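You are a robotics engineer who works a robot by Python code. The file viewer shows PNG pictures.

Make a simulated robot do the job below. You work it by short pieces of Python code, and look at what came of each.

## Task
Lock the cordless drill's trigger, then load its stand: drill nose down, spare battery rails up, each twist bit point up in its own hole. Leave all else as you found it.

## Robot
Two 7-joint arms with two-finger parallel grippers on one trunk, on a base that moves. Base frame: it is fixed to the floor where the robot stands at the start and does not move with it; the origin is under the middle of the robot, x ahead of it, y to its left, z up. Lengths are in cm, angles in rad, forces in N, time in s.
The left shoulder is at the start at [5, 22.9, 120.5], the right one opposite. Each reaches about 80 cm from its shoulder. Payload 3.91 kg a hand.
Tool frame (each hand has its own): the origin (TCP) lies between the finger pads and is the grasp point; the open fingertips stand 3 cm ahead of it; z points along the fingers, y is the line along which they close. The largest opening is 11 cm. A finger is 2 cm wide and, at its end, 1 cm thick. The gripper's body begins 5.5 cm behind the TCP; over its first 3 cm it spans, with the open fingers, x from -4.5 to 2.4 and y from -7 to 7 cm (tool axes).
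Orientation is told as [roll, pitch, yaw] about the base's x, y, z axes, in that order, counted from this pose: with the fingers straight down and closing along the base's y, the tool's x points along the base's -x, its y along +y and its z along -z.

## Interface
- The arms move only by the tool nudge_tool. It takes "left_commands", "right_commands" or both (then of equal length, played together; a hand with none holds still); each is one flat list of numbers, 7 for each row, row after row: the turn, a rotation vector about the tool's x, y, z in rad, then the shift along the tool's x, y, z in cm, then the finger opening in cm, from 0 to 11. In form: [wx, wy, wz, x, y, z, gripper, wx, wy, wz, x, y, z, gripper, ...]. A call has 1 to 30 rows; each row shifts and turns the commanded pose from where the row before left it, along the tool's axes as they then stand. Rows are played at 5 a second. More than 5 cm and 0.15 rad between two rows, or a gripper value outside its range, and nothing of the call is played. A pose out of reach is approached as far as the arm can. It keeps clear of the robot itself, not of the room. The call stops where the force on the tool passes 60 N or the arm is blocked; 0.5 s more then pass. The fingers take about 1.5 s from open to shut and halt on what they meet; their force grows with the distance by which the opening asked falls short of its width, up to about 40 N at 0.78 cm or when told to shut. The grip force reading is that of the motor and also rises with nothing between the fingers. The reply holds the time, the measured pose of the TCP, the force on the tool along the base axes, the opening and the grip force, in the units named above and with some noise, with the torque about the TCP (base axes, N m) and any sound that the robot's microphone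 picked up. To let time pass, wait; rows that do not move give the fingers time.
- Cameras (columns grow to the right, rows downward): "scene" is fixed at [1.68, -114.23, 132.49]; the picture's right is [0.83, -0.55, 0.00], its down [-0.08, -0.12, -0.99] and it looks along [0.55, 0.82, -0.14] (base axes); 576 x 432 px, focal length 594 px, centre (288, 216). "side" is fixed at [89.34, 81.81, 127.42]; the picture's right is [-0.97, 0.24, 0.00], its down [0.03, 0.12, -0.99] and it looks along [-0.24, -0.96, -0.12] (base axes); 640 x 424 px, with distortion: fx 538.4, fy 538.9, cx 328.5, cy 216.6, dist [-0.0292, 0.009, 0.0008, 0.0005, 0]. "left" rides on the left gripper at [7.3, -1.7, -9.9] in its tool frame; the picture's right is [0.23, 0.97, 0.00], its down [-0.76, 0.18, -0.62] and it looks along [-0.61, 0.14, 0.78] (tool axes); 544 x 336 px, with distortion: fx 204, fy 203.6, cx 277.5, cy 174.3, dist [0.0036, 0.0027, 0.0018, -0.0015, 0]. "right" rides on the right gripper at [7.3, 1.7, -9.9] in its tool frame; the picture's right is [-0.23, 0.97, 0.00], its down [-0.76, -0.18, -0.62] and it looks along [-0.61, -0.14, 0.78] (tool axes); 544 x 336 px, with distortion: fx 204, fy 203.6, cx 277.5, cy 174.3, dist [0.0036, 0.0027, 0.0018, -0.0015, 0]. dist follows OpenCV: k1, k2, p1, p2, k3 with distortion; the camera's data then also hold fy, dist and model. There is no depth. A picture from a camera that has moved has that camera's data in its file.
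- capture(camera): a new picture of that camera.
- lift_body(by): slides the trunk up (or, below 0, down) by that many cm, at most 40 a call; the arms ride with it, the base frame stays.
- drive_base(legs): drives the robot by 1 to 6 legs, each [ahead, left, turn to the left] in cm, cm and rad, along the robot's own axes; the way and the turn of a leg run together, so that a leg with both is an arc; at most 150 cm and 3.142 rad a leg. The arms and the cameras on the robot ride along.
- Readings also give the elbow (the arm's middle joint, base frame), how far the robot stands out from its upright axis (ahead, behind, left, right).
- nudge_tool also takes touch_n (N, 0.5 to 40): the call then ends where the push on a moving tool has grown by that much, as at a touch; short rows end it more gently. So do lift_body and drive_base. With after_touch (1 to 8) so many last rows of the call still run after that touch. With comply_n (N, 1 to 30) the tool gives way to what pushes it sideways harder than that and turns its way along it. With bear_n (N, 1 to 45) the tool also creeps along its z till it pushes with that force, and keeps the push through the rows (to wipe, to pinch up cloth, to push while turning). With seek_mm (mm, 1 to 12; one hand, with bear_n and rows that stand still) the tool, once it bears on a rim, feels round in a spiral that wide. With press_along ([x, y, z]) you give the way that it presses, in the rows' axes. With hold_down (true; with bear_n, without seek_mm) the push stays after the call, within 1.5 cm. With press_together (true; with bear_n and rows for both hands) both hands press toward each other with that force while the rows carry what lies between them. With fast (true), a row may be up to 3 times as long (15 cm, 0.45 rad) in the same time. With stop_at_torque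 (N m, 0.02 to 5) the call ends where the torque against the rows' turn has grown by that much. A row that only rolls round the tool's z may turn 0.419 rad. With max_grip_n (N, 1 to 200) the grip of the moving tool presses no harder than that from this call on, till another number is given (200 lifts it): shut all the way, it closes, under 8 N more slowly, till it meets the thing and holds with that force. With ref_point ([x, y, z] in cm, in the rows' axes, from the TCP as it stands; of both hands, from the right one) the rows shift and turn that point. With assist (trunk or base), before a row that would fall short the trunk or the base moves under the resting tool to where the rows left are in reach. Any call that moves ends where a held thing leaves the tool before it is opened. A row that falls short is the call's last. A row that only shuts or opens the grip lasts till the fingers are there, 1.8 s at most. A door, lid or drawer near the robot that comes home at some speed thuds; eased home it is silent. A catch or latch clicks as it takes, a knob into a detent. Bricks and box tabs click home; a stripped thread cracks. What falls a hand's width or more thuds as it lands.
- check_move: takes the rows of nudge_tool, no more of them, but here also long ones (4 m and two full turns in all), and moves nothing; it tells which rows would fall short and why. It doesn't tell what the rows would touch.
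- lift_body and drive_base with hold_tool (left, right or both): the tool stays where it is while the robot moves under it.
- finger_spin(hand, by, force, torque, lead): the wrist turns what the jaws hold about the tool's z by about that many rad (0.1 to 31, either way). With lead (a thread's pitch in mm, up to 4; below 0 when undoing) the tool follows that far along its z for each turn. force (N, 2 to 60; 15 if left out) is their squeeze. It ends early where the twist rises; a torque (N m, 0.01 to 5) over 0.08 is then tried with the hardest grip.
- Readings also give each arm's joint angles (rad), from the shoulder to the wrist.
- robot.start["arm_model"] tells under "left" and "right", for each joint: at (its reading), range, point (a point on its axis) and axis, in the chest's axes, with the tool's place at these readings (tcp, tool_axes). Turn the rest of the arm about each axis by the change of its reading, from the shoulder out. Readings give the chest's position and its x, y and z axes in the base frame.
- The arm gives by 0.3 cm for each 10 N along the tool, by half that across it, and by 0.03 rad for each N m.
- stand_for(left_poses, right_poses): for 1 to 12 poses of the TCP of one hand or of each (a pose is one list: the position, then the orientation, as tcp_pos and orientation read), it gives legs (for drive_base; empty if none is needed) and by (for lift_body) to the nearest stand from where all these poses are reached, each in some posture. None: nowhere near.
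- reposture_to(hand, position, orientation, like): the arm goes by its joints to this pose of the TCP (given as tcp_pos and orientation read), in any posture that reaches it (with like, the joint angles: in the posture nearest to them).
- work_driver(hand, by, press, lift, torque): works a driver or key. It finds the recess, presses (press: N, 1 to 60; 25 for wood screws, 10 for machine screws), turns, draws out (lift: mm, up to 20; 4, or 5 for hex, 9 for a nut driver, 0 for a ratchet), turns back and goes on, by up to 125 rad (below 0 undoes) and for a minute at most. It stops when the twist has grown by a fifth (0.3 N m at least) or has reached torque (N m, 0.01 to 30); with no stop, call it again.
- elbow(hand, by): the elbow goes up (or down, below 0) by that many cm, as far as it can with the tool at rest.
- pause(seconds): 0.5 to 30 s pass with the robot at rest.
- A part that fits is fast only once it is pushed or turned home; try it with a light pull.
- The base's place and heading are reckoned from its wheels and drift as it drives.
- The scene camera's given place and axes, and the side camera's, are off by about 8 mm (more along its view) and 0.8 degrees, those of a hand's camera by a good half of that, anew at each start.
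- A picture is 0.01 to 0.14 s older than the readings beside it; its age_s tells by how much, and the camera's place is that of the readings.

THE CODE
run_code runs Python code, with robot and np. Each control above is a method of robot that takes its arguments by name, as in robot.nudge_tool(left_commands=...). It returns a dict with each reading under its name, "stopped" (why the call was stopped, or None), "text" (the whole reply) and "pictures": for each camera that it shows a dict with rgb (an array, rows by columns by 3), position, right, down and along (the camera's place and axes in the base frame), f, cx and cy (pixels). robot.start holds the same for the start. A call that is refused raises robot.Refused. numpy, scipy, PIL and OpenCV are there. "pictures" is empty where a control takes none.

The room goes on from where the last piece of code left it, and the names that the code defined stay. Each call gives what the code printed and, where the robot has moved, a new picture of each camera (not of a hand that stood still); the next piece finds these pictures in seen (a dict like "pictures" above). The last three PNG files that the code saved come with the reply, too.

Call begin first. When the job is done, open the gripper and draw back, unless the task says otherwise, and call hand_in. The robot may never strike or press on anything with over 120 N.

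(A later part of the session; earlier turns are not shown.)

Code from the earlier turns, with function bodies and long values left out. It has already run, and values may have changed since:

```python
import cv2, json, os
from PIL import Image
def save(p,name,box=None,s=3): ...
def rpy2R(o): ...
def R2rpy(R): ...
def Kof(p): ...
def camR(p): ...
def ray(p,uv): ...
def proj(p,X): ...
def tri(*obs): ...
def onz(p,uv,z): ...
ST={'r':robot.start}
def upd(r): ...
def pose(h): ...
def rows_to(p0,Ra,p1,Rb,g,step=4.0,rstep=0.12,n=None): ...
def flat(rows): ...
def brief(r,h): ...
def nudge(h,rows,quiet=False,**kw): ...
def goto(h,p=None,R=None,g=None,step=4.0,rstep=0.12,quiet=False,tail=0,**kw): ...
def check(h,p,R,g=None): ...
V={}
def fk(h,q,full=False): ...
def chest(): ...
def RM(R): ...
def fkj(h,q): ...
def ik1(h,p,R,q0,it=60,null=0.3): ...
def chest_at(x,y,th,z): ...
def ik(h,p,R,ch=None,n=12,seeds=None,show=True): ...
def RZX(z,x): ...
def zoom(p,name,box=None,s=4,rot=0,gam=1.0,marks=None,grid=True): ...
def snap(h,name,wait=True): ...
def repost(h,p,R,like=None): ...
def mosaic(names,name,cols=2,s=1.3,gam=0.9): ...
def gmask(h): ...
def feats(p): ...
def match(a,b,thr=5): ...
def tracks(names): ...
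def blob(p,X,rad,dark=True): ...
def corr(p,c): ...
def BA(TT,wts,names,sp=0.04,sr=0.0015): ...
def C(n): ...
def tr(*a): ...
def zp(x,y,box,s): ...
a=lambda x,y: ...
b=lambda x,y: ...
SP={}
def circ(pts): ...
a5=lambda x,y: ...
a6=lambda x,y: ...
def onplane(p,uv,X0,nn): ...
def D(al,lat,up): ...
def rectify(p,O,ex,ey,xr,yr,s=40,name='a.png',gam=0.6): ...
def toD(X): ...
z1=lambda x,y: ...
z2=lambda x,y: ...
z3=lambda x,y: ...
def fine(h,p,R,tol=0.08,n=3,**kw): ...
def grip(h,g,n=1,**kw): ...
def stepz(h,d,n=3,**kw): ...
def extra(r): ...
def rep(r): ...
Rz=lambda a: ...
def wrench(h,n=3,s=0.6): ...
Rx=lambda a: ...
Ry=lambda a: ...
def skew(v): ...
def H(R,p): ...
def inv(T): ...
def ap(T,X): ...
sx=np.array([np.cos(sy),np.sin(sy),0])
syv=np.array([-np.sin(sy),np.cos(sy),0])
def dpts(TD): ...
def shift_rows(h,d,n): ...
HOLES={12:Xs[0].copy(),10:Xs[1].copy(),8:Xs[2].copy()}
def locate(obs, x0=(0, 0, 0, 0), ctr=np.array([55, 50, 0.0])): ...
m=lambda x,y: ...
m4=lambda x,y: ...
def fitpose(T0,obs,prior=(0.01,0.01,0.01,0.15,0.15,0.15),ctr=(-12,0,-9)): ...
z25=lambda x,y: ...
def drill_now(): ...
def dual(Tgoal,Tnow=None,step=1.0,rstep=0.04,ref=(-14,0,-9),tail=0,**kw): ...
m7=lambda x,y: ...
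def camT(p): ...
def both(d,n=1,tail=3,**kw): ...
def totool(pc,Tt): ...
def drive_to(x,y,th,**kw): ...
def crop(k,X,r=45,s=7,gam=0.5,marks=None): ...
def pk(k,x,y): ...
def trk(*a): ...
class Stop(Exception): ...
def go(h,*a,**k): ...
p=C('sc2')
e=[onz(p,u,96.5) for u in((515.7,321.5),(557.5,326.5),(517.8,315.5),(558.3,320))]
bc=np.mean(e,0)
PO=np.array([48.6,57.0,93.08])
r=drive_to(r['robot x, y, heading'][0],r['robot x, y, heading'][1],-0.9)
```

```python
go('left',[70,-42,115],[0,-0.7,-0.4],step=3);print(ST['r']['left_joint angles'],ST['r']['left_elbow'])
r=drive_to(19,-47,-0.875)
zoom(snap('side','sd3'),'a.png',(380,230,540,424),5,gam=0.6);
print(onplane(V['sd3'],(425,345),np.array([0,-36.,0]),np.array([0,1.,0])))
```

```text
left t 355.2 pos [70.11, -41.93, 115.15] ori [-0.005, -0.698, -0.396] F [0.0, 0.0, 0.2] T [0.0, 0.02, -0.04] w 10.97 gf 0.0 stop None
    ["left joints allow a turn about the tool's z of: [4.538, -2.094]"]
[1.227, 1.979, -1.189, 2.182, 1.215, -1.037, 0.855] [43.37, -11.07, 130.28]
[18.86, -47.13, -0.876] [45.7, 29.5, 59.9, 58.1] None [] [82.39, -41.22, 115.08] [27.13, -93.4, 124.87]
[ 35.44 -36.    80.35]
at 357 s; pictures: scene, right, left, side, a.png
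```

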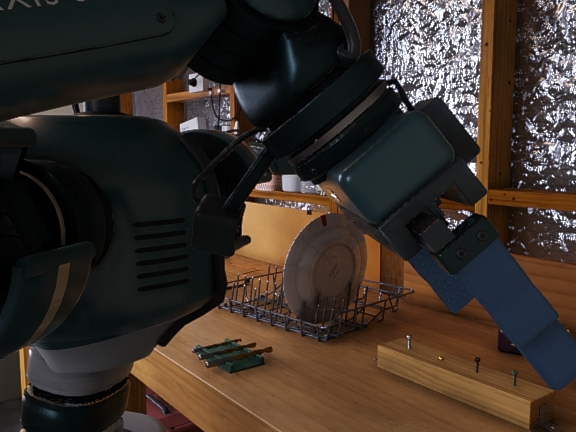

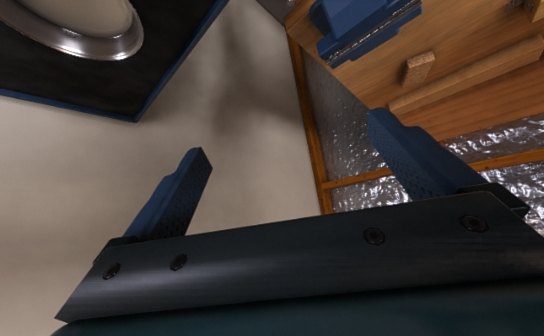

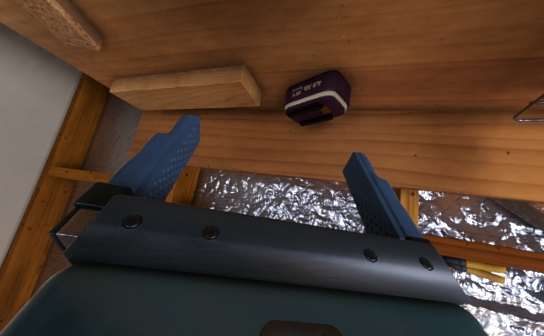

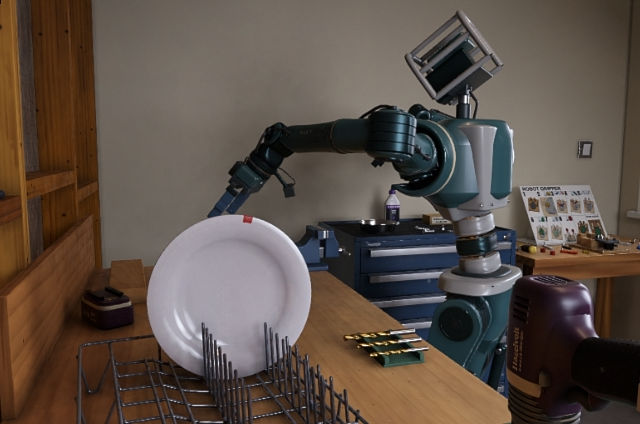

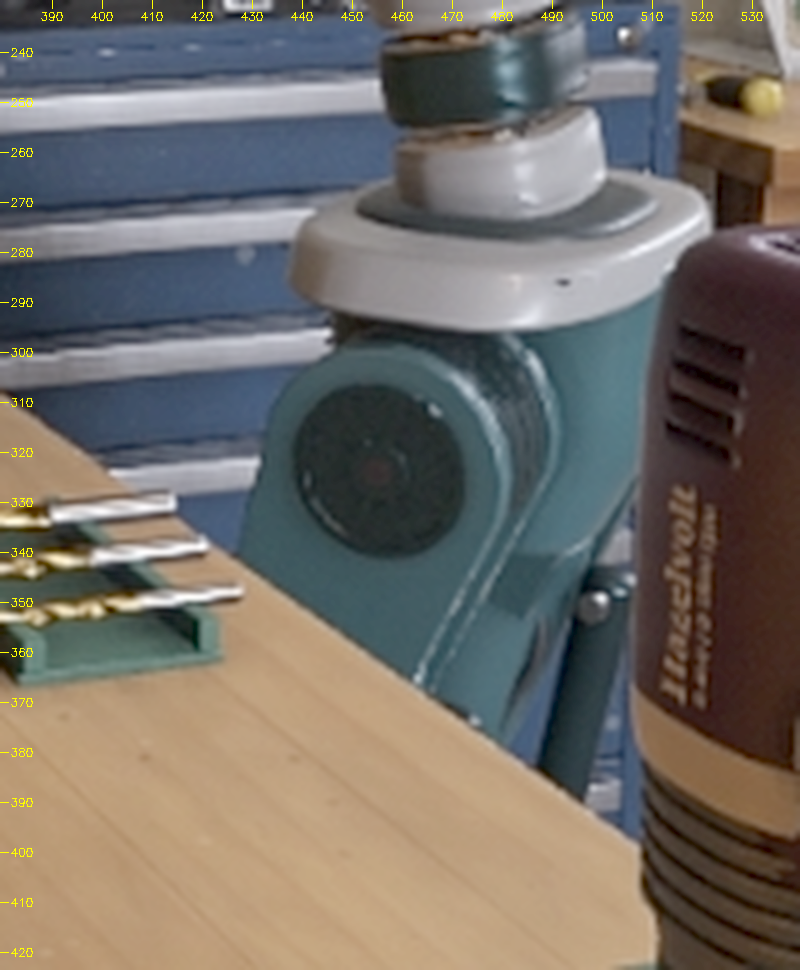

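```python
r=drive_to(25.5,-47,-0.876)
assert not r['stopped']
go('left',[98,-38,108],[0,-0.5,-0.5],step=3);snap('left','P0');print(ST['r']['left_joint angles'],ST['r']['left_elbow'])
check('left',[104,-34,105],[0,-0.55,-1.02])
go('left',[103.5,-33,106],[0,-0.55,-1.02],step=3);snap('left','P1');print(ST['r']['left_joint angles'],ST['r']['left_elbow'])
bc=np.array([108.8,-40.5,94.5])
for k,nm in(('P0','a.png'),('P1','b.png')):Image.fromarray(crop(k,bc,70,7)).save(nm)
```

```text
[24.46, -47.11, -0.882] [45.7, 29.5, 59.9, 58.1] stopped in leg 1: the robot was blocked (trunk on something outside, left, 0.78 m up); the commanded pose is now the measured one ['the trunk leant on something, up to 114 N', 'hardest press of base, trunk or arm so far: 34 N', 'stops so far: 1', 'stopped in leg 1: the robot was blocked (trunk on something outside, left, 0.78 m up); the commanded pose is now the measured one'] [88.03, -41.25, 115.09] [32.55, -93.22, 124.91]
Traceback (most recent call last):
  File "code72", line 3, in <module>
    assert not r['stopped']
           ^^^^^^^^^^^^^^^^
AssertionError
at 360 s; hardest press of base, trunk or arm so far: 34 N; pictures: scene, right, left, side
```

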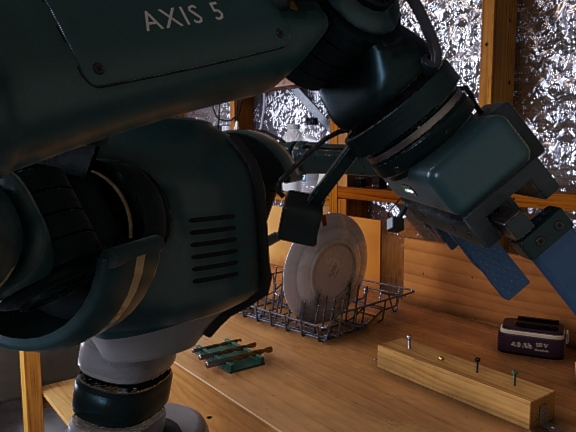

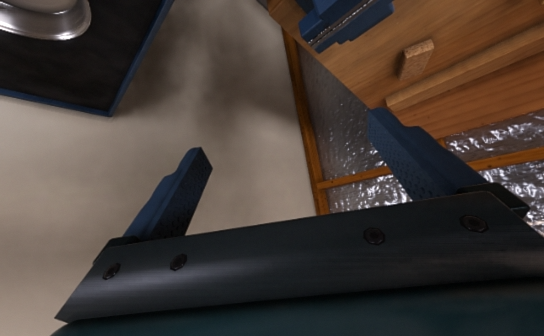

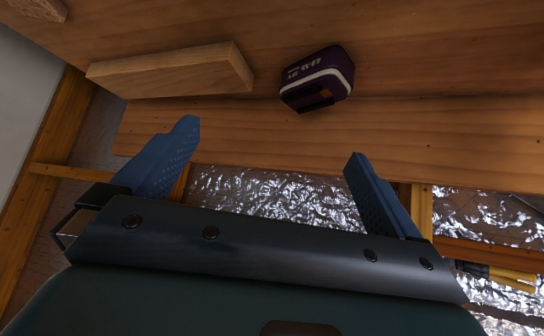

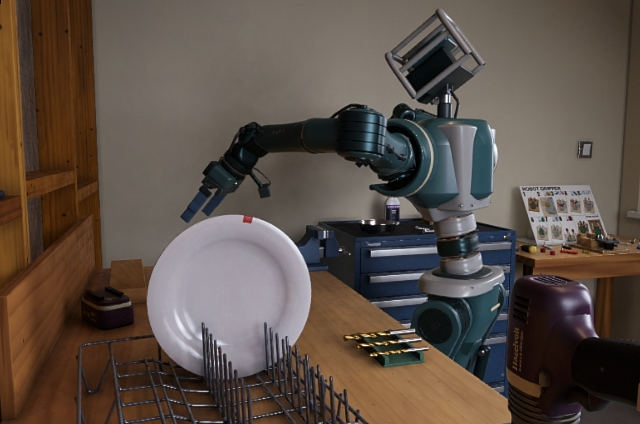

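```python
r=drive_to(22.9,-47.1,-0.882)
assert not r['stopped']
go('left',[96,-39,109],[0,-0.6,-0.5],step=3);snap('left','P0');print(ST['r']['left_joint angles'],ST['r']['left_elbow'])
check('left',[102,-33,106],[0,-0.7,-1.0])
go('left',[102,-33,106],[0,-0.7,-1.0],step=3);snap('left','P1');print(ST['r']['left_joint angles'],ST['r']['left_elbow'],ST['r']['chest position'])
bc=np.array([108.8,-40.5,94.5])
for k,nm in(('P0','a.png'),('P1','b.png')):Image.fromarray(crop(k,bc,70,7)).save(nm)
```

```text
[23.19, -46.77, -0.883] [45.6, 29.5, 59.8, 58.2] None ['hardest press of base, trunk or arm so far: 34 N', 'stops so far: 1'] [86.36, -41.23, 115.17] [31.0, -93.14, 124.93]
left t 362.7 pos [96.01, -39.03, 108.97] ori [0.0, -0.605, -0.498] F [0.4, -0.7, -0.3] T [0.02, -0.02, 0.01] w 10.97 gf 0.1 stop None
    ["left joints allow a turn about the tool's z of: [3.316, -2.618]", 'hardest press of base, trunk or arm so far: 34 N', 'stops so far: 1']
[1.143, 1.791, -1.272, 1.709, 1.417, -0.878, 0.405] [64.49, -13.71, 128.22]
every row is in reach
left t 364.7 pos [102.1, -33.15, 106.08] ori [-0.004, -0.704, -0.999] F [1.2, 0.5, -0.2] T [-0.03, -0.04, 0.0] w 10.97 gf 0.0 stop None
    ["left joints allow a turn about the tool's z of: [2.094, -4.014]", 'hardest press of base, trunk or arm so far: 34 N', 'stops so far: 1']
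[1.255, 1.679, -1.499, 1.121, 2.272, -0.874, -0.946] [66.79, -15.64, 126.39] [22.84, -47.11, 125.81]
at 366 s; hardest press of base, trunk or arm so far: 34 N; pictures: scene, right, left, side, a.png, b.png
```

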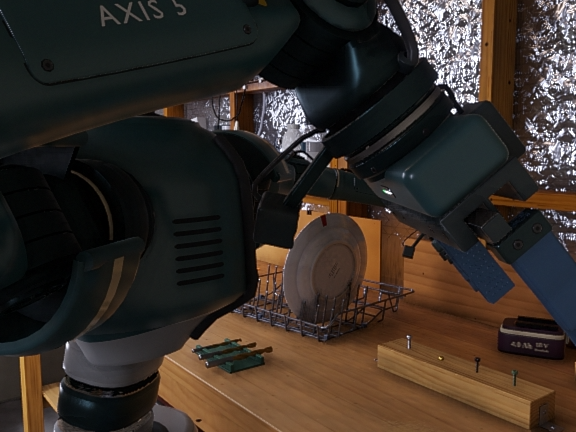

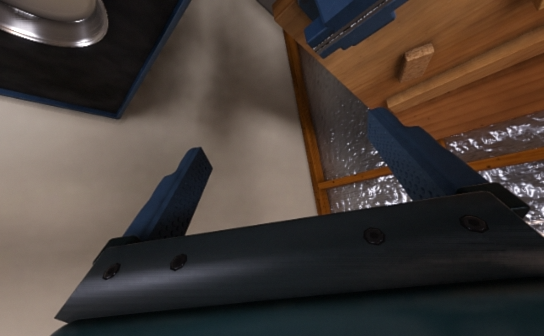

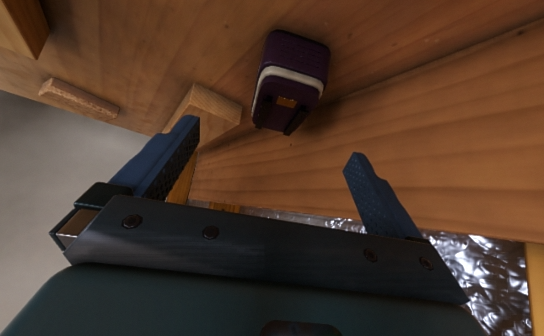

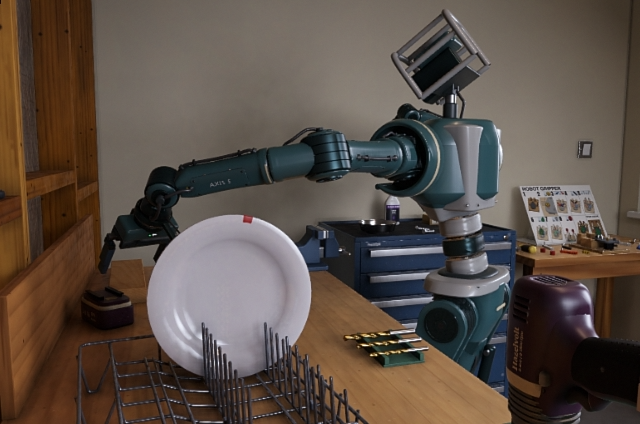

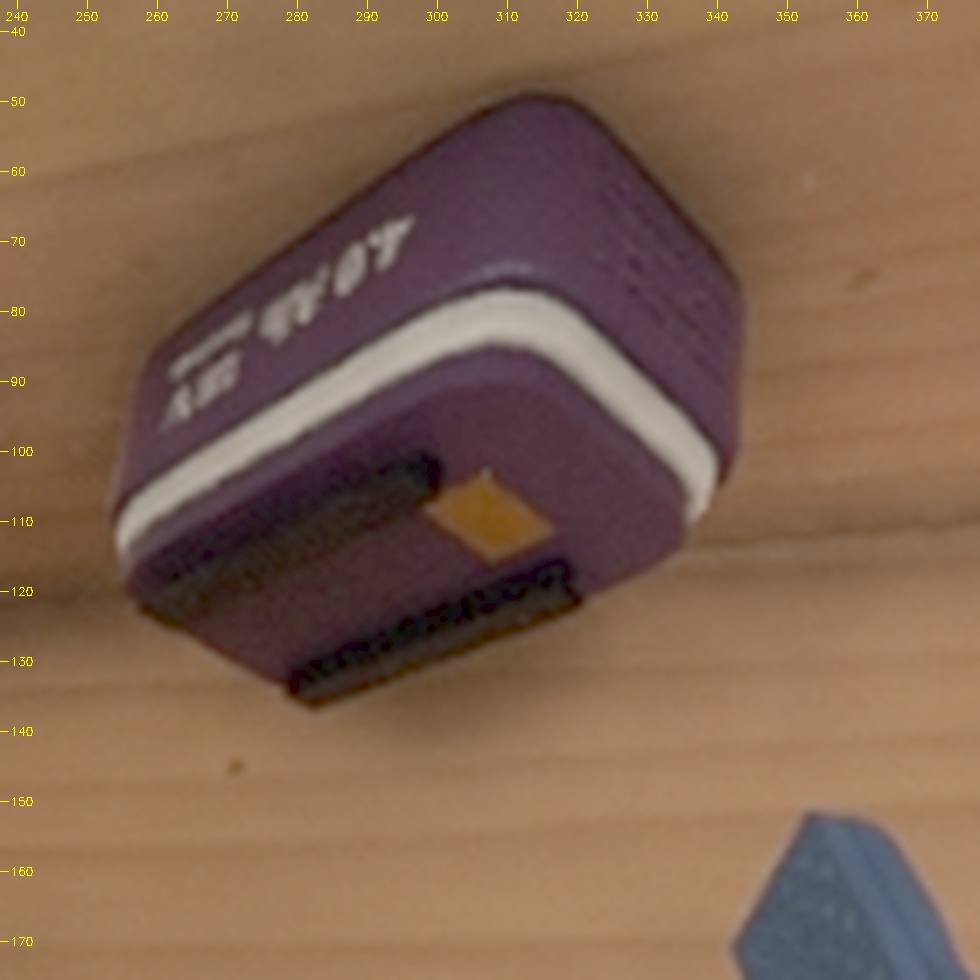

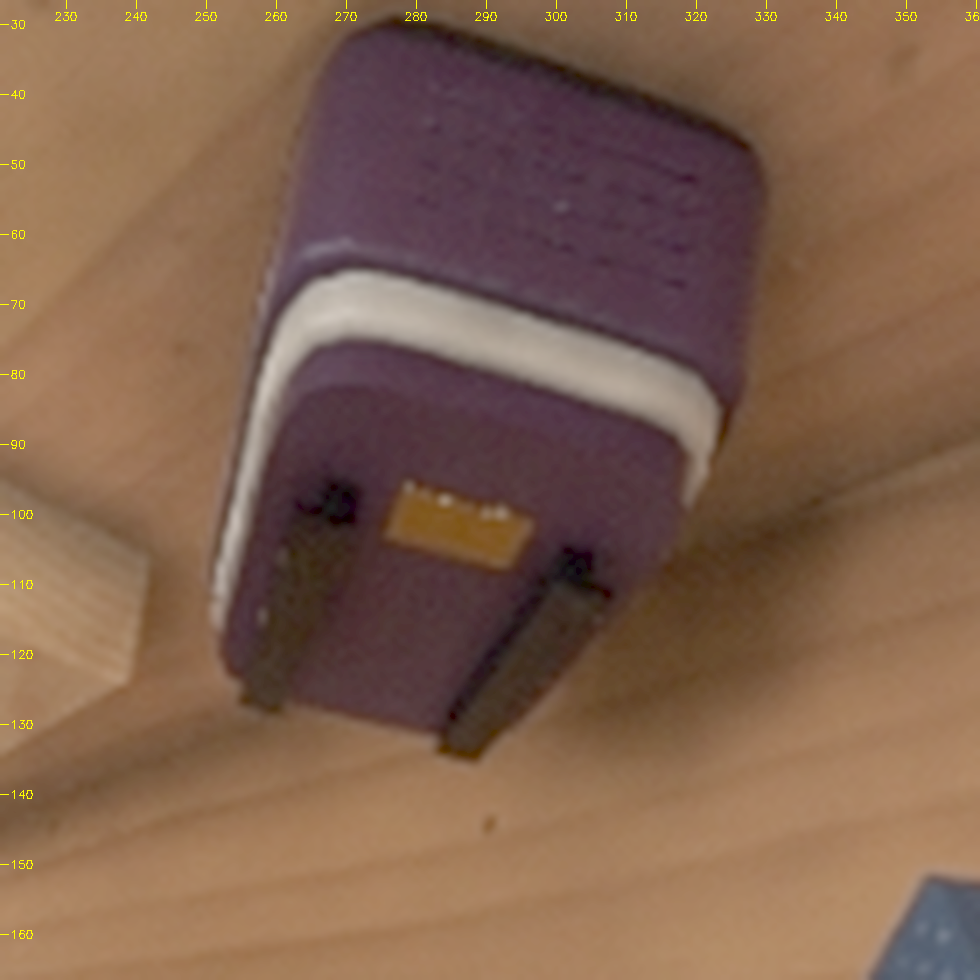

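```python
def extra(r): return [l for l in r['text'].split('\n') if not any(l.startswith(k) for k in ('t:','left_','right_','trunk travel','robot x','stands out','chest ','left joints allow','right joints allow','hardest press','stops so far'))]
def brief(r,h): print(h,'t',r['t'],'pos',r[h+'_tcp_pos'],'ori',r[h+'_orientation'],'F',r[h+'_ft_force'],'T',r[h+'_torque'],'w',r[h+'_grip_width'],'gf',r[h+'_gripper_force'],'stop',r['stopped'],extra(r))
g=[trk('P0',486,470,'P1',403,483),trk('P0',557,528,'P1',536,517),trk('P0',494,565,'P1',508,571),trk('P0',424,510,'P1',384,539)]
ra=trk('P0',586,601,'P1',614,593);rb=trk('P0',315,712,'P1',481,760);rc=trk('P0',137,605,'P1',239,708)
gc=np.mean(g,0);print(gc,'head',np.arctan2(*(rb-ra)[[1,0]]),np.arctan2(*(rb-rc)[[1,0]])-np.pi/2,np.arctan2(*((rb+rc)/2-gc)[[1,0]]))
yb=-1.02;bl=np.array([np.cos(yb),np.sin(yb),0]);bt=np.array([-np.sin(yb),np.cos(yb),0])
Image.fromarray(np.hstack([rectify(C(k),gc*[1,1,0]+[0,0,94.1],bt,bl,(-6,6),(-6,11),45,None,0.5) for k in('P0','P1')])).save('a.png')
```

```text
[106.62 -40.17  95.67] [[-0.0, 0.2], [-0.0, -0.3]]
[108.63 -39.1   95.57] [[-0.0, 0.1], [-0.0, -0.1]]
[109.48 -40.46  95.73] [[0.0, -0.1], [0.0, 0.1]]
[107.47 -41.51  95.8 ] [[-0.0, 0.1], [-0.0, -0.1]]
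[110.26 -38.66  96.24] [[-0.0, 0.3], [-0.0, -0.3]]
[114.35 -45.62  96.3 ] [[0.0, -0.1], [0.0, 0.1]]
[109.63 -48.43  96.31] [[-0.0, 0.8], [-0.2, -0.8]]
[108.05 -40.31  95.69] head -1.0392266734849935 -1.0335060575891033 -1.0395546297700045
at 366 s; hardest press of base, trunk or arm so far: 34 N; pictures: a.png
```

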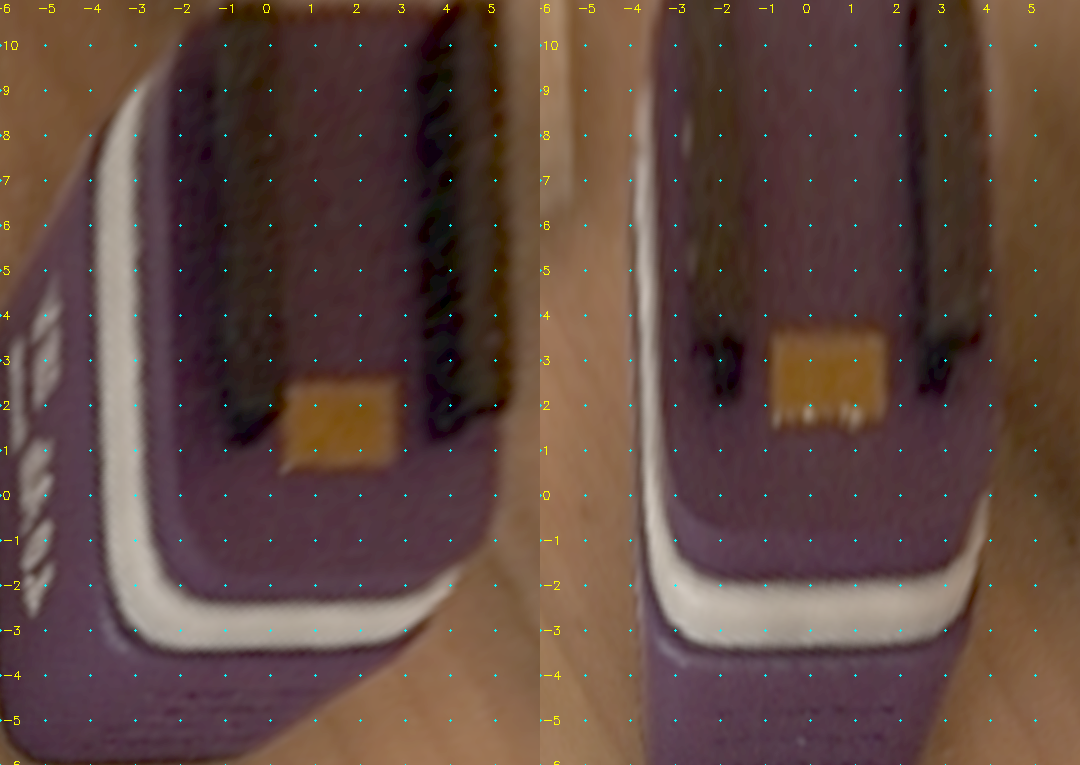

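```python
yb=-1.038;bl=np.array([np.cos(yb),np.sin(yb),0]);bt=np.array([-np.sin(yb),np.cos(yb),0])
bc=gc*[1,1,0]+2.7*bl+[0,0,90];print(bc,'plank',onz(C('P1'),(242,106),90),onz(C('P1'),(193,84),90))
RB=rpy2R([0,-0.78,yb]);pg=bc-4.6*bl+[0,0,94.4-90]
check('left',pg,RB)
go('left',pg-7*RB[:,2],RB,step=2);fine('left',pg-5*RB[:,2],RB,n=1,step=2);print(ST['r']['left_joint angles'],ST['r']['left_elbow'],ST['r']['chest position'])
snap('left','P2')
Image.fromarray(crop('P2',bc+[0,0,4],90,5,marks=[gc,ra,rb,rc,bc-4.5*bl+3.9*bt+[0,0,4.1],bc-4.5*bl-3.9*bt+[0,0,4.1]])).save('a.png')
```

```text
[109.42 -42.64  90.  ] plank [110.61 -55.56  90.  ] [102.   -57.11  90.  ]
every row is in reach
left t 366.7 pos [104.47, -34.31, 99.15] ori [0.001, -0.777, -1.043] F [-0.1, 0.2, -0.3] T [-0.04, 0.0, 0.0] w 10.97 gf 0.0 stop None []
left err [-0.07  0.18 -0.04] [0.004, 0.004, -0.004] F [0.9, 0.3, -0.9]
[1.098, 1.426, -1.639, 0.773, 2.789, -0.799, -1.396] [70.94, -21.35, 123.09] [22.84, -47.11, 125.81]
at 369 s; hardest press of base, trunk or arm so far: 34 N; pictures: scene, left, side, a.png
```

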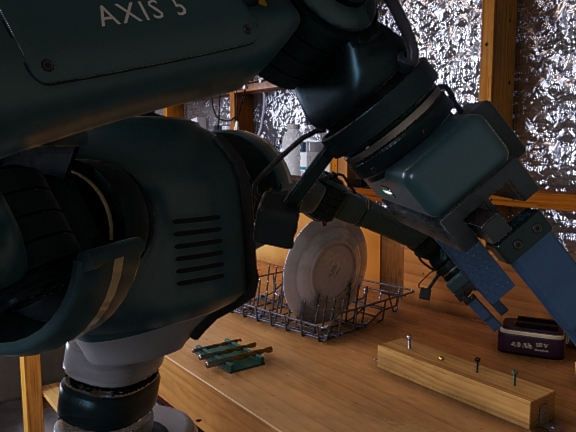

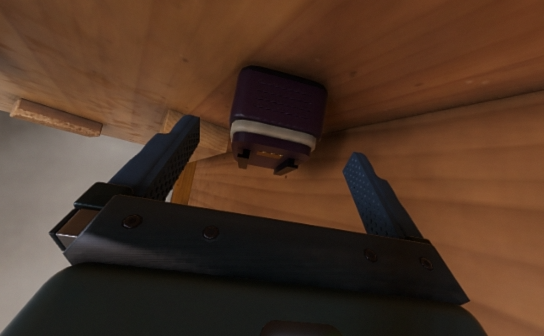

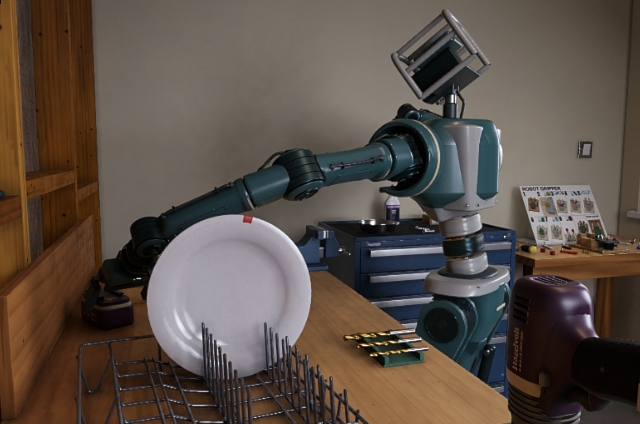

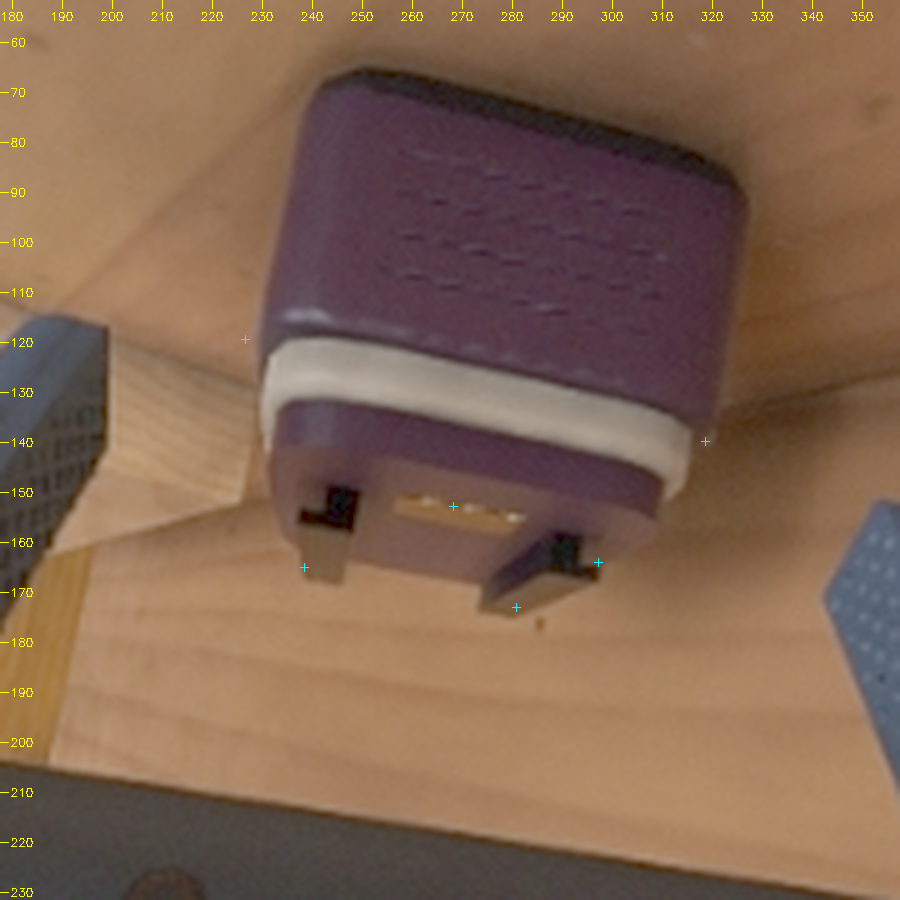

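```python
go('left',pg,RB,step=1.2,touch_n=3)
grip('left',8.6);grip('left',0,n=3,max_grip_n=200)
r=upd(robot.pause(seconds=0.6));brief(r,'left');snap('left','P3')
assert 7.3<r['left_grip_width']<8.2
p0,R0_=pose('left');go('left',p0+[-4,0.5,0.15],R0_,step=0.8);go('left',p0+[-9,1,0.15],R0_,step=0.8);snap('left','P4');brief(ST['r'],'left')
```

```text
left t 371.9 pos [107.14, -38.91, 94.25] ori [-0.007, -0.779, -1.032] F [0.4, -0.1, 0.1] T [-0.01, -0.02, 0.01] w 10.97 gf 0.0 stop None []
left t 372.9 pos [107.15, -38.89, 94.23] ori [-0.007, -0.779, -1.029] F [0.1, 0.0, -0.7] T [-0.02, 0.02, 0.01] w 8.56 gf 0.1 stop None []
left t 373.9 pos [107.13, -38.93, 94.23] ori [-0.008, -0.782, -1.029] F [1.8, 0.0, 1.2] T [-0.02, 0.03, -0.01] w 7.72 gf 39.6 stop None []
left t 374.9 pos [107.13, -38.91, 94.23] ori [-0.008, -0.784, -1.031] F [1.0, -0.7, 0.4] T [0.29, 0.15, -0.06] w 7.72 gf 39.8 stop None []
left t 377.1 pos [102.98, -38.24, 94.36] ori [-0.007, -0.778, -1.031] F [0.9, -0.5, -2.4] T [0.04, -0.01, 0.01] w 7.72 gf 39.5 stop None []
left t 379.0 pos [98.38, -38.07, 94.46] ori [-0.007, -0.777, -1.032] F [-0.2, -0.2, -1.7] T [0.09, 0.04, -0.05] w 7.72 gf 39.6 stop None []
left t 379.5 pos [98.41, -38.06, 94.46] ori [-0.008, -0.776, -1.033] F [-0.1, 0.1, -2.0] T [0.11, 0.06, -0.01] w 7.72 gf 39.5 stop None []
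at 380 s; hardest press of base, trunk or arm so far: 34 N; pictures: scene, left, side
```

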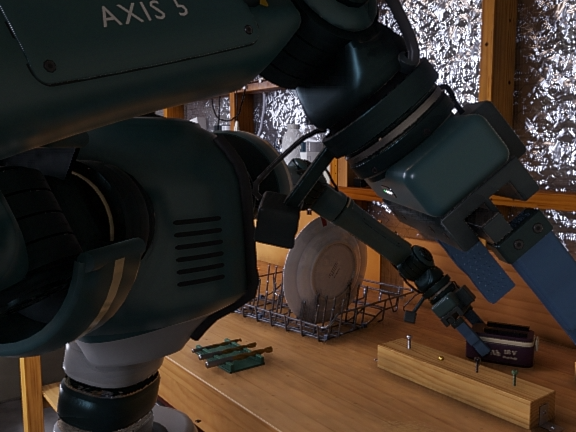

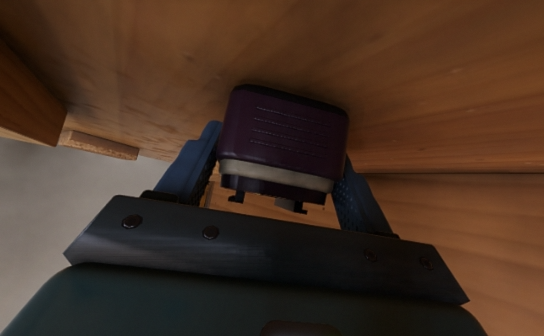

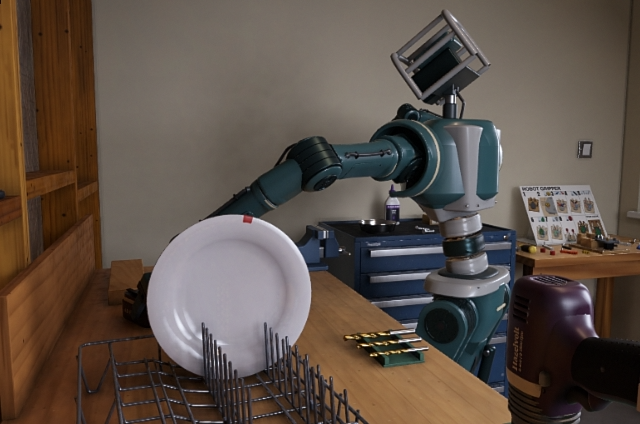

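```python
bc2=bc+(pose('left')[0]-p0)*[1,1,0];print(bc2)
go('left',pose('left')[0]-[0,0,0.2],quiet=True)
grip('left',10.2,n=2)
RB=rpy2R([0,-0.6,yb+0.005]);pg=bc2-1.25*bl+[0,0,5.2]
go('left',pg-1.5*RB[:,2],RB,step=1,rstep=0.05,touch_n=4,quiet=True);fine('left',pg,RB,n=2,touch_n=4,step=1)
snap('left','P5')
grip('left',8.6);grip('left',0,n=3,max_grip_n=200)
r=upd(robot.pause(seconds=0.6));brief(r,'left');snap('left','P6');assert 7.3<r['left_grip_width']<8.2
p0,R0_=pose('left');go('left',p0+[0,0,1.5],R0_,step=0.5);print(wrench('left',3,1.0));snap('left','P7')
Image.fromarray(np.vstack([zoom(V[k],None,(140,40,440,230),3.5,gam=0.5) for k in('P6','P7')])).save('a.png')
```

```text
[100.7  -41.79  90.  ]
left t 381.4 pos [98.31, -38.04, 94.3] ori [-0.006, -0.783, -1.031] F [0.4, -0.4, -0.8] T [-0.02, 0.02, 0.04] w 10.18 gf 0.0 stop None []
left err [ 0.   -0.29 -0.01] [0.006, -0.007, 0.003] F [0.0, -0.2, -0.3]
left t 388.8 pos [100.06, -41.0, 95.19] ori [0.004, -0.593, -1.029] F [-0.2, 0.1, 0.2] T [-0.03, 0.04, 0.03] w 8.61 gf 0.1 stop None []
left t 390.1 pos [100.14, -40.84, 95.1] ori [0.003, -0.593, -1.029] F [0.4, -0.7, -0.5] T [0.0, -0.05, -0.02] w 7.74 gf 39.4 stop None []
left t 390.7 pos [100.13, -40.83, 95.1] ori [0.004, -0.595, -1.03] F [0.4, -0.6, 1.3] T [0.36, 0.04, -0.02] w 7.74 gf 39.7 stop None []
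left t 392.5 pos [100.04, -40.88, 96.67] ori [0.003, -0.592, -1.031] F [-0.3, 0.8, -6.4] T [0.04, 0.04, -0.01] w 7.74 gf 39.6 stop None []
(array([-0.2 , -0.27, -6.07]), array([0.05, 0.05, 0.01]))
at 397 s; hardest press of base, trunk or arm so far: 34 N; pictures: scene, left, side, a.png
```

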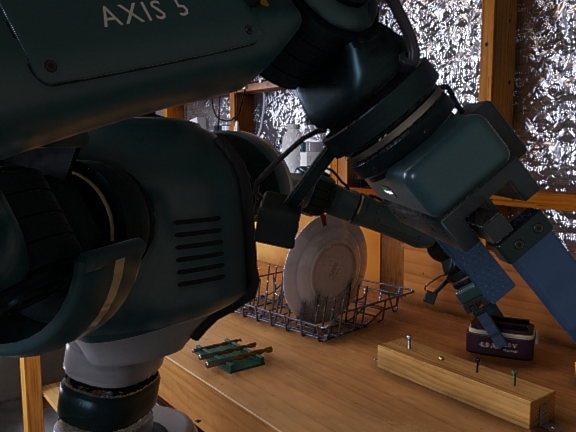

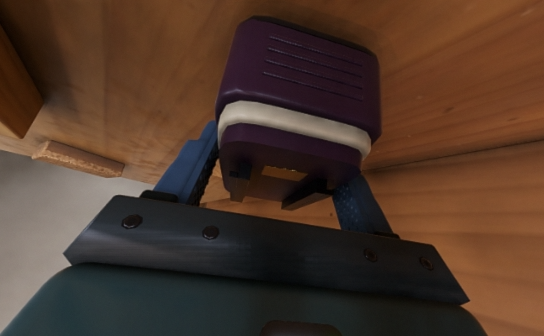

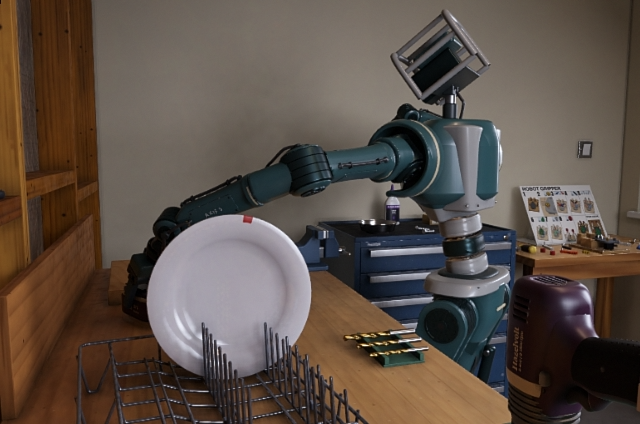

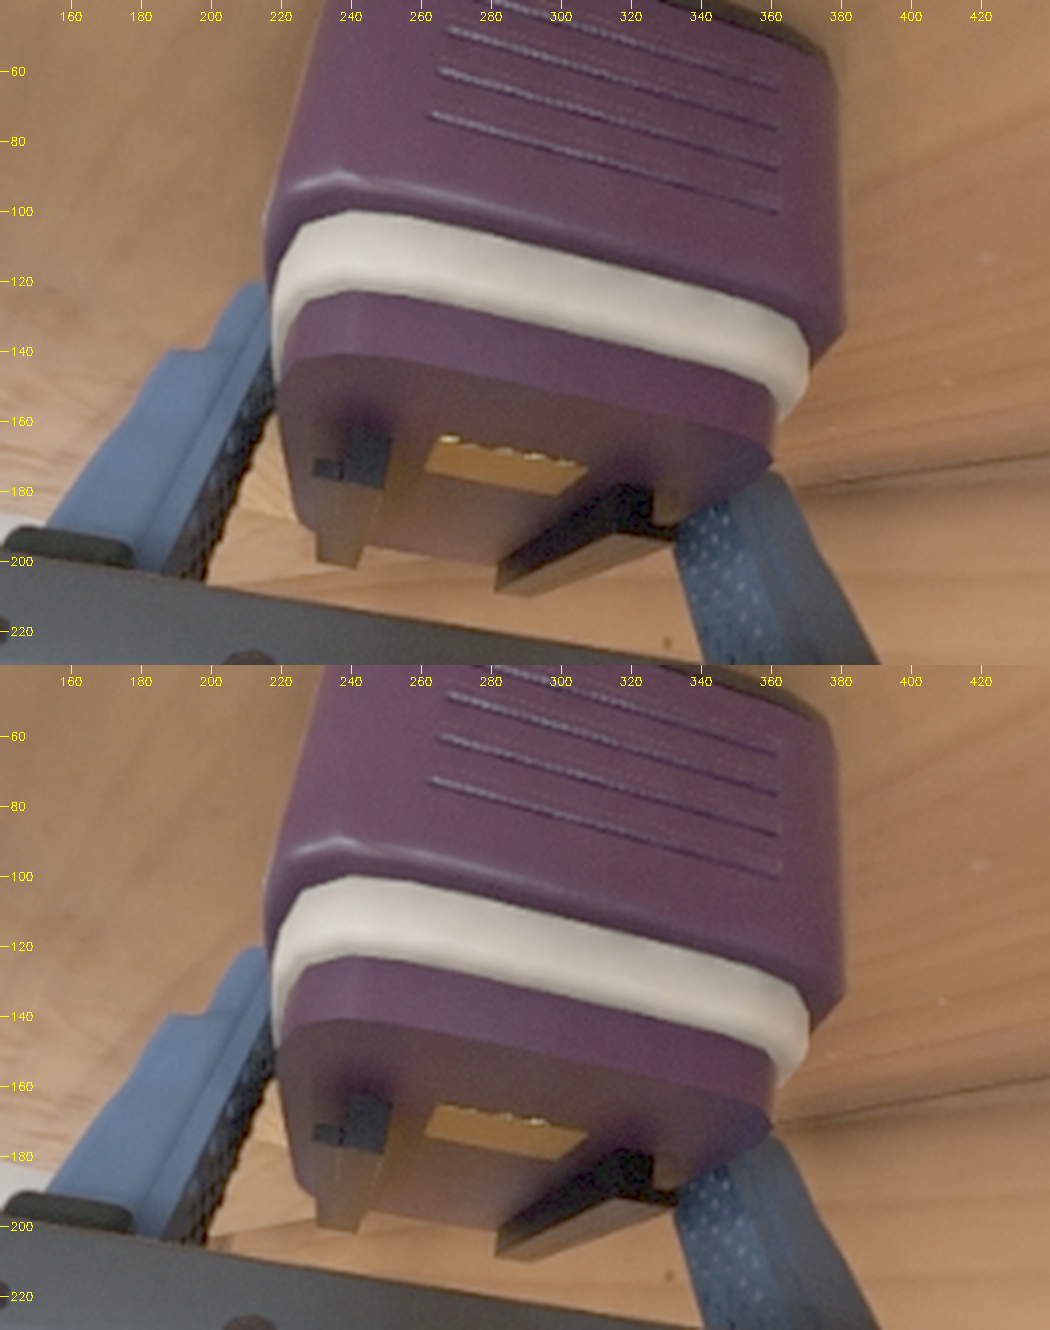

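```python
def creep(a,b,box=(225,60,370,175)):
    A=cv2.cvtColor(V[a]['rgb'],cv2.COLOR_RGB2GRAY).astype(np.float32);B=cv2.cvtColor(V[b]['rgb'],cv2.COLOR_RGB2GRAY).astype(np.float32)
    t=A[box[1]:box[3],box[0]:box[2]];m=12;s=B[box[1]-m:box[3]+m,box[0]-m:box[2]+m];r=cv2.matchTemplate(s,t,cv2.TM_CCOEFF_NORMED);_,v,_,l=cv2.minMaxLoc(r);return l[0]-m,l[1]-m,round(v,2)
go('left',p0+[-2,0,5],R0_,step=0.8);snap('left','P8');print(creep('P7','P8'));assert max(np.abs(creep('P7','P8')[:2]))<=2
go('left',p0+[-6,0,10.5],R0_,step=1);snap('left','P8');print(creep('P7','P8'));assert max(np.abs(creep('P7','P8')[:2]))<=2
go('left',[66,-44,106],R0_,step=1.5);print(ST['r']['left_joint angles'],ST['r']['left_elbow'])
go('left',[66,-44,101],R0_,step=1.0);snap('left','P8');print(creep('P7','P8'))
```

```text
left t 398.7 pos [98.23, -40.7, 100.07] ori [0.006, -0.596, -1.032] F [0.3, 0.3, -7.4] T [0.03, 0.01, -0.03] w 7.74 gf 39.2 stop None []
(0, 0, 1.0)
left t 400.9 pos [94.07, -40.86, 105.7] ori [0.006, -0.596, -1.032] F [-0.1, 0.5, -6.5] T [0.07, 0.02, 0.0] w 7.74 gf 39.4 stop None []
(0, 0, 0.98)
left t 406.0 pos [71.54, -43.44, 105.88] ori [0.004, -0.595, -1.03] F [0.8, -0.2, -6.3] T [0.04, 0.02, -0.01] w 7.74 gf 39.1 stop None ['left hand out of reach, approached as far as the arm can: row 16 (row 16: joint 4 at its end (1 is at the shoulder); short by 1.0 cm and 0.0 rad)']
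left t 406.0 pos [71.54, -43.44, 105.88] ori [0.004, -0.595, -1.03] F [0.8, -0.2, -6.3] T [0.04, 0.02, -0.01] w 7.74 gf 39.1 stop None ['left hand out of reach, approached as far as the arm can: row 16 (row 16: joint 4 at its end (1 is at the shoulder); short by 1.0 cm and 0.0 rad)']
Traceback (most recent call last):
  File "code78", line 7, in <module>
    go('left',[66,-44,106],R0_,step=1.5);print(ST['r']['left_joint angles'],ST['r']['left_elbow'])
    ~~^^^^^^^^^^^^^^^^^^^^^^^^^^^^^^^^^^
  File "code67", line 6, in go
    brief(r,h);raise Stop(r['stopped'] or 'short')
               ^^^^^^^^^^^^^^^^^^^^^^^^^^^^^^^^^^^
Stop: short
at 406 s; hardest press of base, trunk or arm so far: 34 N; pictures: scene, left, side
```

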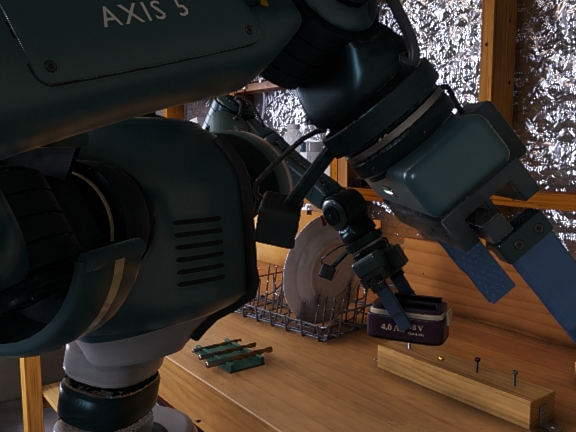

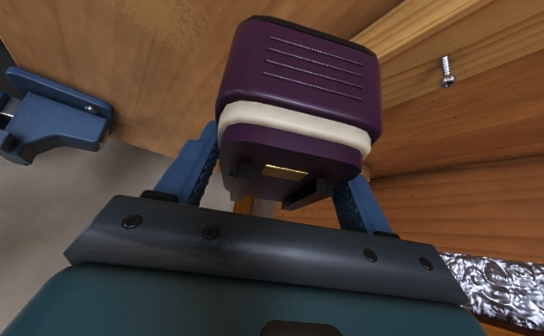

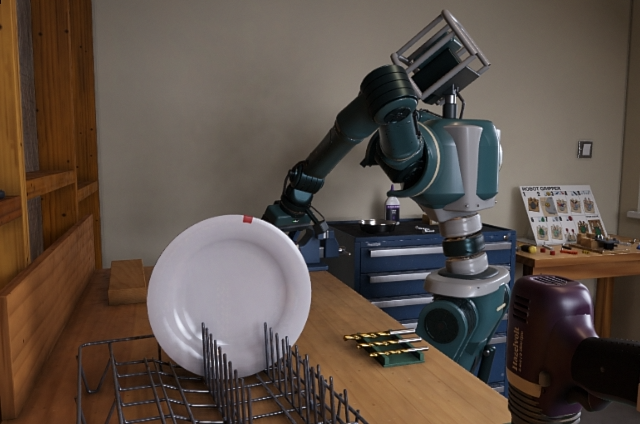

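```python
r=drive_to(6,-46.8,-0.883);assert not r['stopped']
r=upd(robot.drive_base(legs=[[0,0,0.92]],hold_tool='left'));brief(r,'left');print(r['robot x, y, heading'],r['left_joint angles'],r['left_elbow'],r['right_tcp_pos']);assert not r['stopped']
snap('left','P8');print(creep('P7','P8'))
for y in(0,0.8,1.62):ik('left',[54,-36,101],[0,-0.595,y],seeds=[ST['r']['left_joint angles'],[1.2,0.6,-1.2,1.7,1.2,-1.4,1.5]])
for bb in((5,10,0.04),(5,18,0.04),(8,26,0.04)):print(bb);ik('left',[48.7,55.6,96.4],[0,-0.595,1.624],ch=chest_at(*bb,125.5),seeds=[[1.2,0.6,-1.2,1.7,1.2,-1.4,2.0],[1.6,0.9,-1.8,1.7,1.2,-1.4,2.0]])
```

```text
[5.44, -47.1, -0.876] [45.7, 29.5, 55.5, 58.0] None [] [54.29, -43.63, 105.8] [13.86, -93.13, 125.04]
left t 416.2 pos [54.13, -42.94, 105.94] ori [0.004, -0.591, -1.013] F [-0.1, -1.4, -6.5] T [0.07, 0.02, -0.03] w 7.74 gf 39.3 stop None []
[5.29, -47.27, 0.052] [1.117, 0.525, -1.134, 1.82, 1.166, -1.255, 0.099] [33.65, -8.51, 114.18] [47.48, -67.8, 124.9]
(1, 0, 0.93)
  q [ 1.24  0.58 -1.49  1.97  0.7  -1.44  1.36] m 0.55 elbow [ 34.  -7. 117.] wrist [ 43. -36. 117.]
  q [ 1.54  0.29 -1.82  1.71  1.03 -1.68  2.22] m 0.33 elbow [ 39. -15. 124.] wrist [ 47. -44. 117.]
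  q [ 1.64  0.07 -1.97  1.28  1.53 -1.77  2.76] m 0.24 elbow [ 40. -22. 127.] wrist [ 55. -47. 117.]
(5, 10, 0.04)
  q [ 1.22  1.05 -1.52  1.67  0.9  -1.7   2.25] m 0.30 elbow [ 24.  60. 120.] wrist [ 49.  45. 112.]
(5, 18, 0.04)
  q [ 1.32  0.9  -1.67  1.73  0.99 -1.78  2.46] m 0.23 elbow [ 28.  65. 120.] wrist [ 49.  45. 112.]
(8, 26, 0.04)
  q [ 1.4   0.75 -1.79  1.86  1.12 -1.83  2.74] m 0.17 elbow [ 35.  70. 121.] wrist [ 49.  45. 112.]
at 417 s; hardest press of base, trunk or arm so far: 34 N; pictures: scene, right, left, side
```

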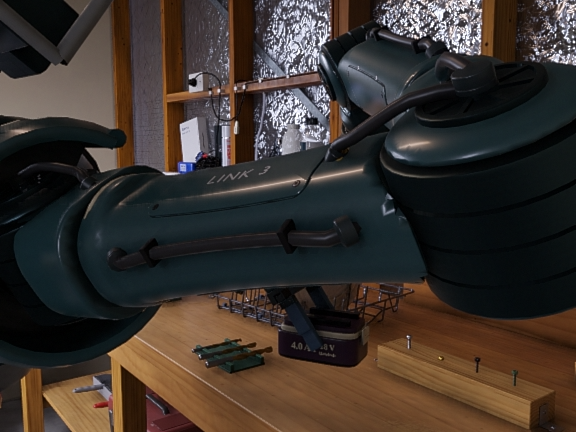

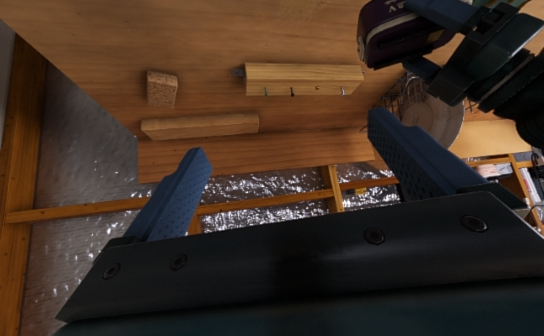

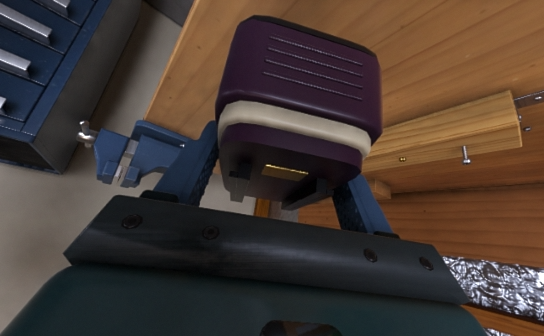

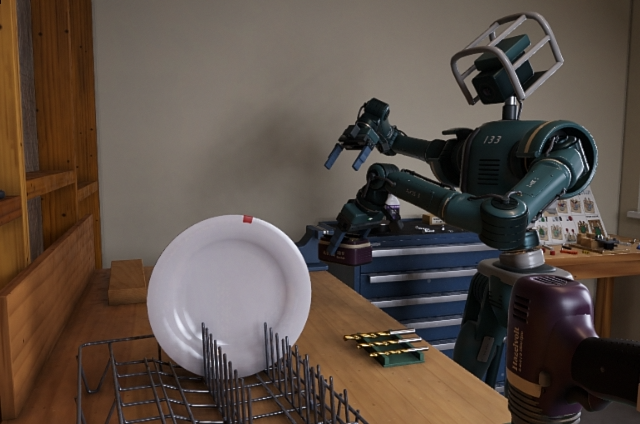

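```python
RBF=lambda y:Rz(y+1.03)@R0_
go('left',[53,-30,104],RBF(0),step=1.5,rstep=0.08)
go('left',[51,-14,104],RBF(1.62),step=1.5,rstep=0.08);print(ST['r']['left_joint angles'],ST['r']['left_elbow'])
snap('left','P8');print(creep('P7','P8'))
r=drive_to(5.3,-9,0.052);assert not r['stopped']
snap('left','Q0');print(creep('P7','Q0'))
STP=np.array(list(HOLES.values())+[SP[k] for k in SP])
zoom(V['Q0'],'a.png',None,2.5,gam=0.7,marks=proj(C('Q0'),STP));
```

```text
left t 420.1 pos [53.11, -29.86, 103.82] ori [0.005, -0.594, 0.002] F [-0.5, 0.3, -7.0] T [0.03, 0.06, 0.0] w 7.74 gf 39.1 stop None []
left t 424.9 pos [51.01, -14.16, 104.08] ori [-0.002, -0.595, 1.626] F [0.7, 0.9, -6.9] T [-0.07, 0.01, 0.0] w 7.74 gf 39.5 stop None []
[1.377, 0.775, -1.491, 1.733, 1.058, -2.014, 2.449] [31.44, -2.78, 121.11]
(0, -1, 0.01)
[5.58, -7.58, 0.047] [52.7, 29.5, 49.5, 58.1] None [] [51.19, 24.7, 104.21] [47.45, -28.84, 124.88]
(0, -1, 0.04)
at 431 s; hardest press of base, trunk or arm so far: 34 N; pictures: scene, right, left, side, a.png
```

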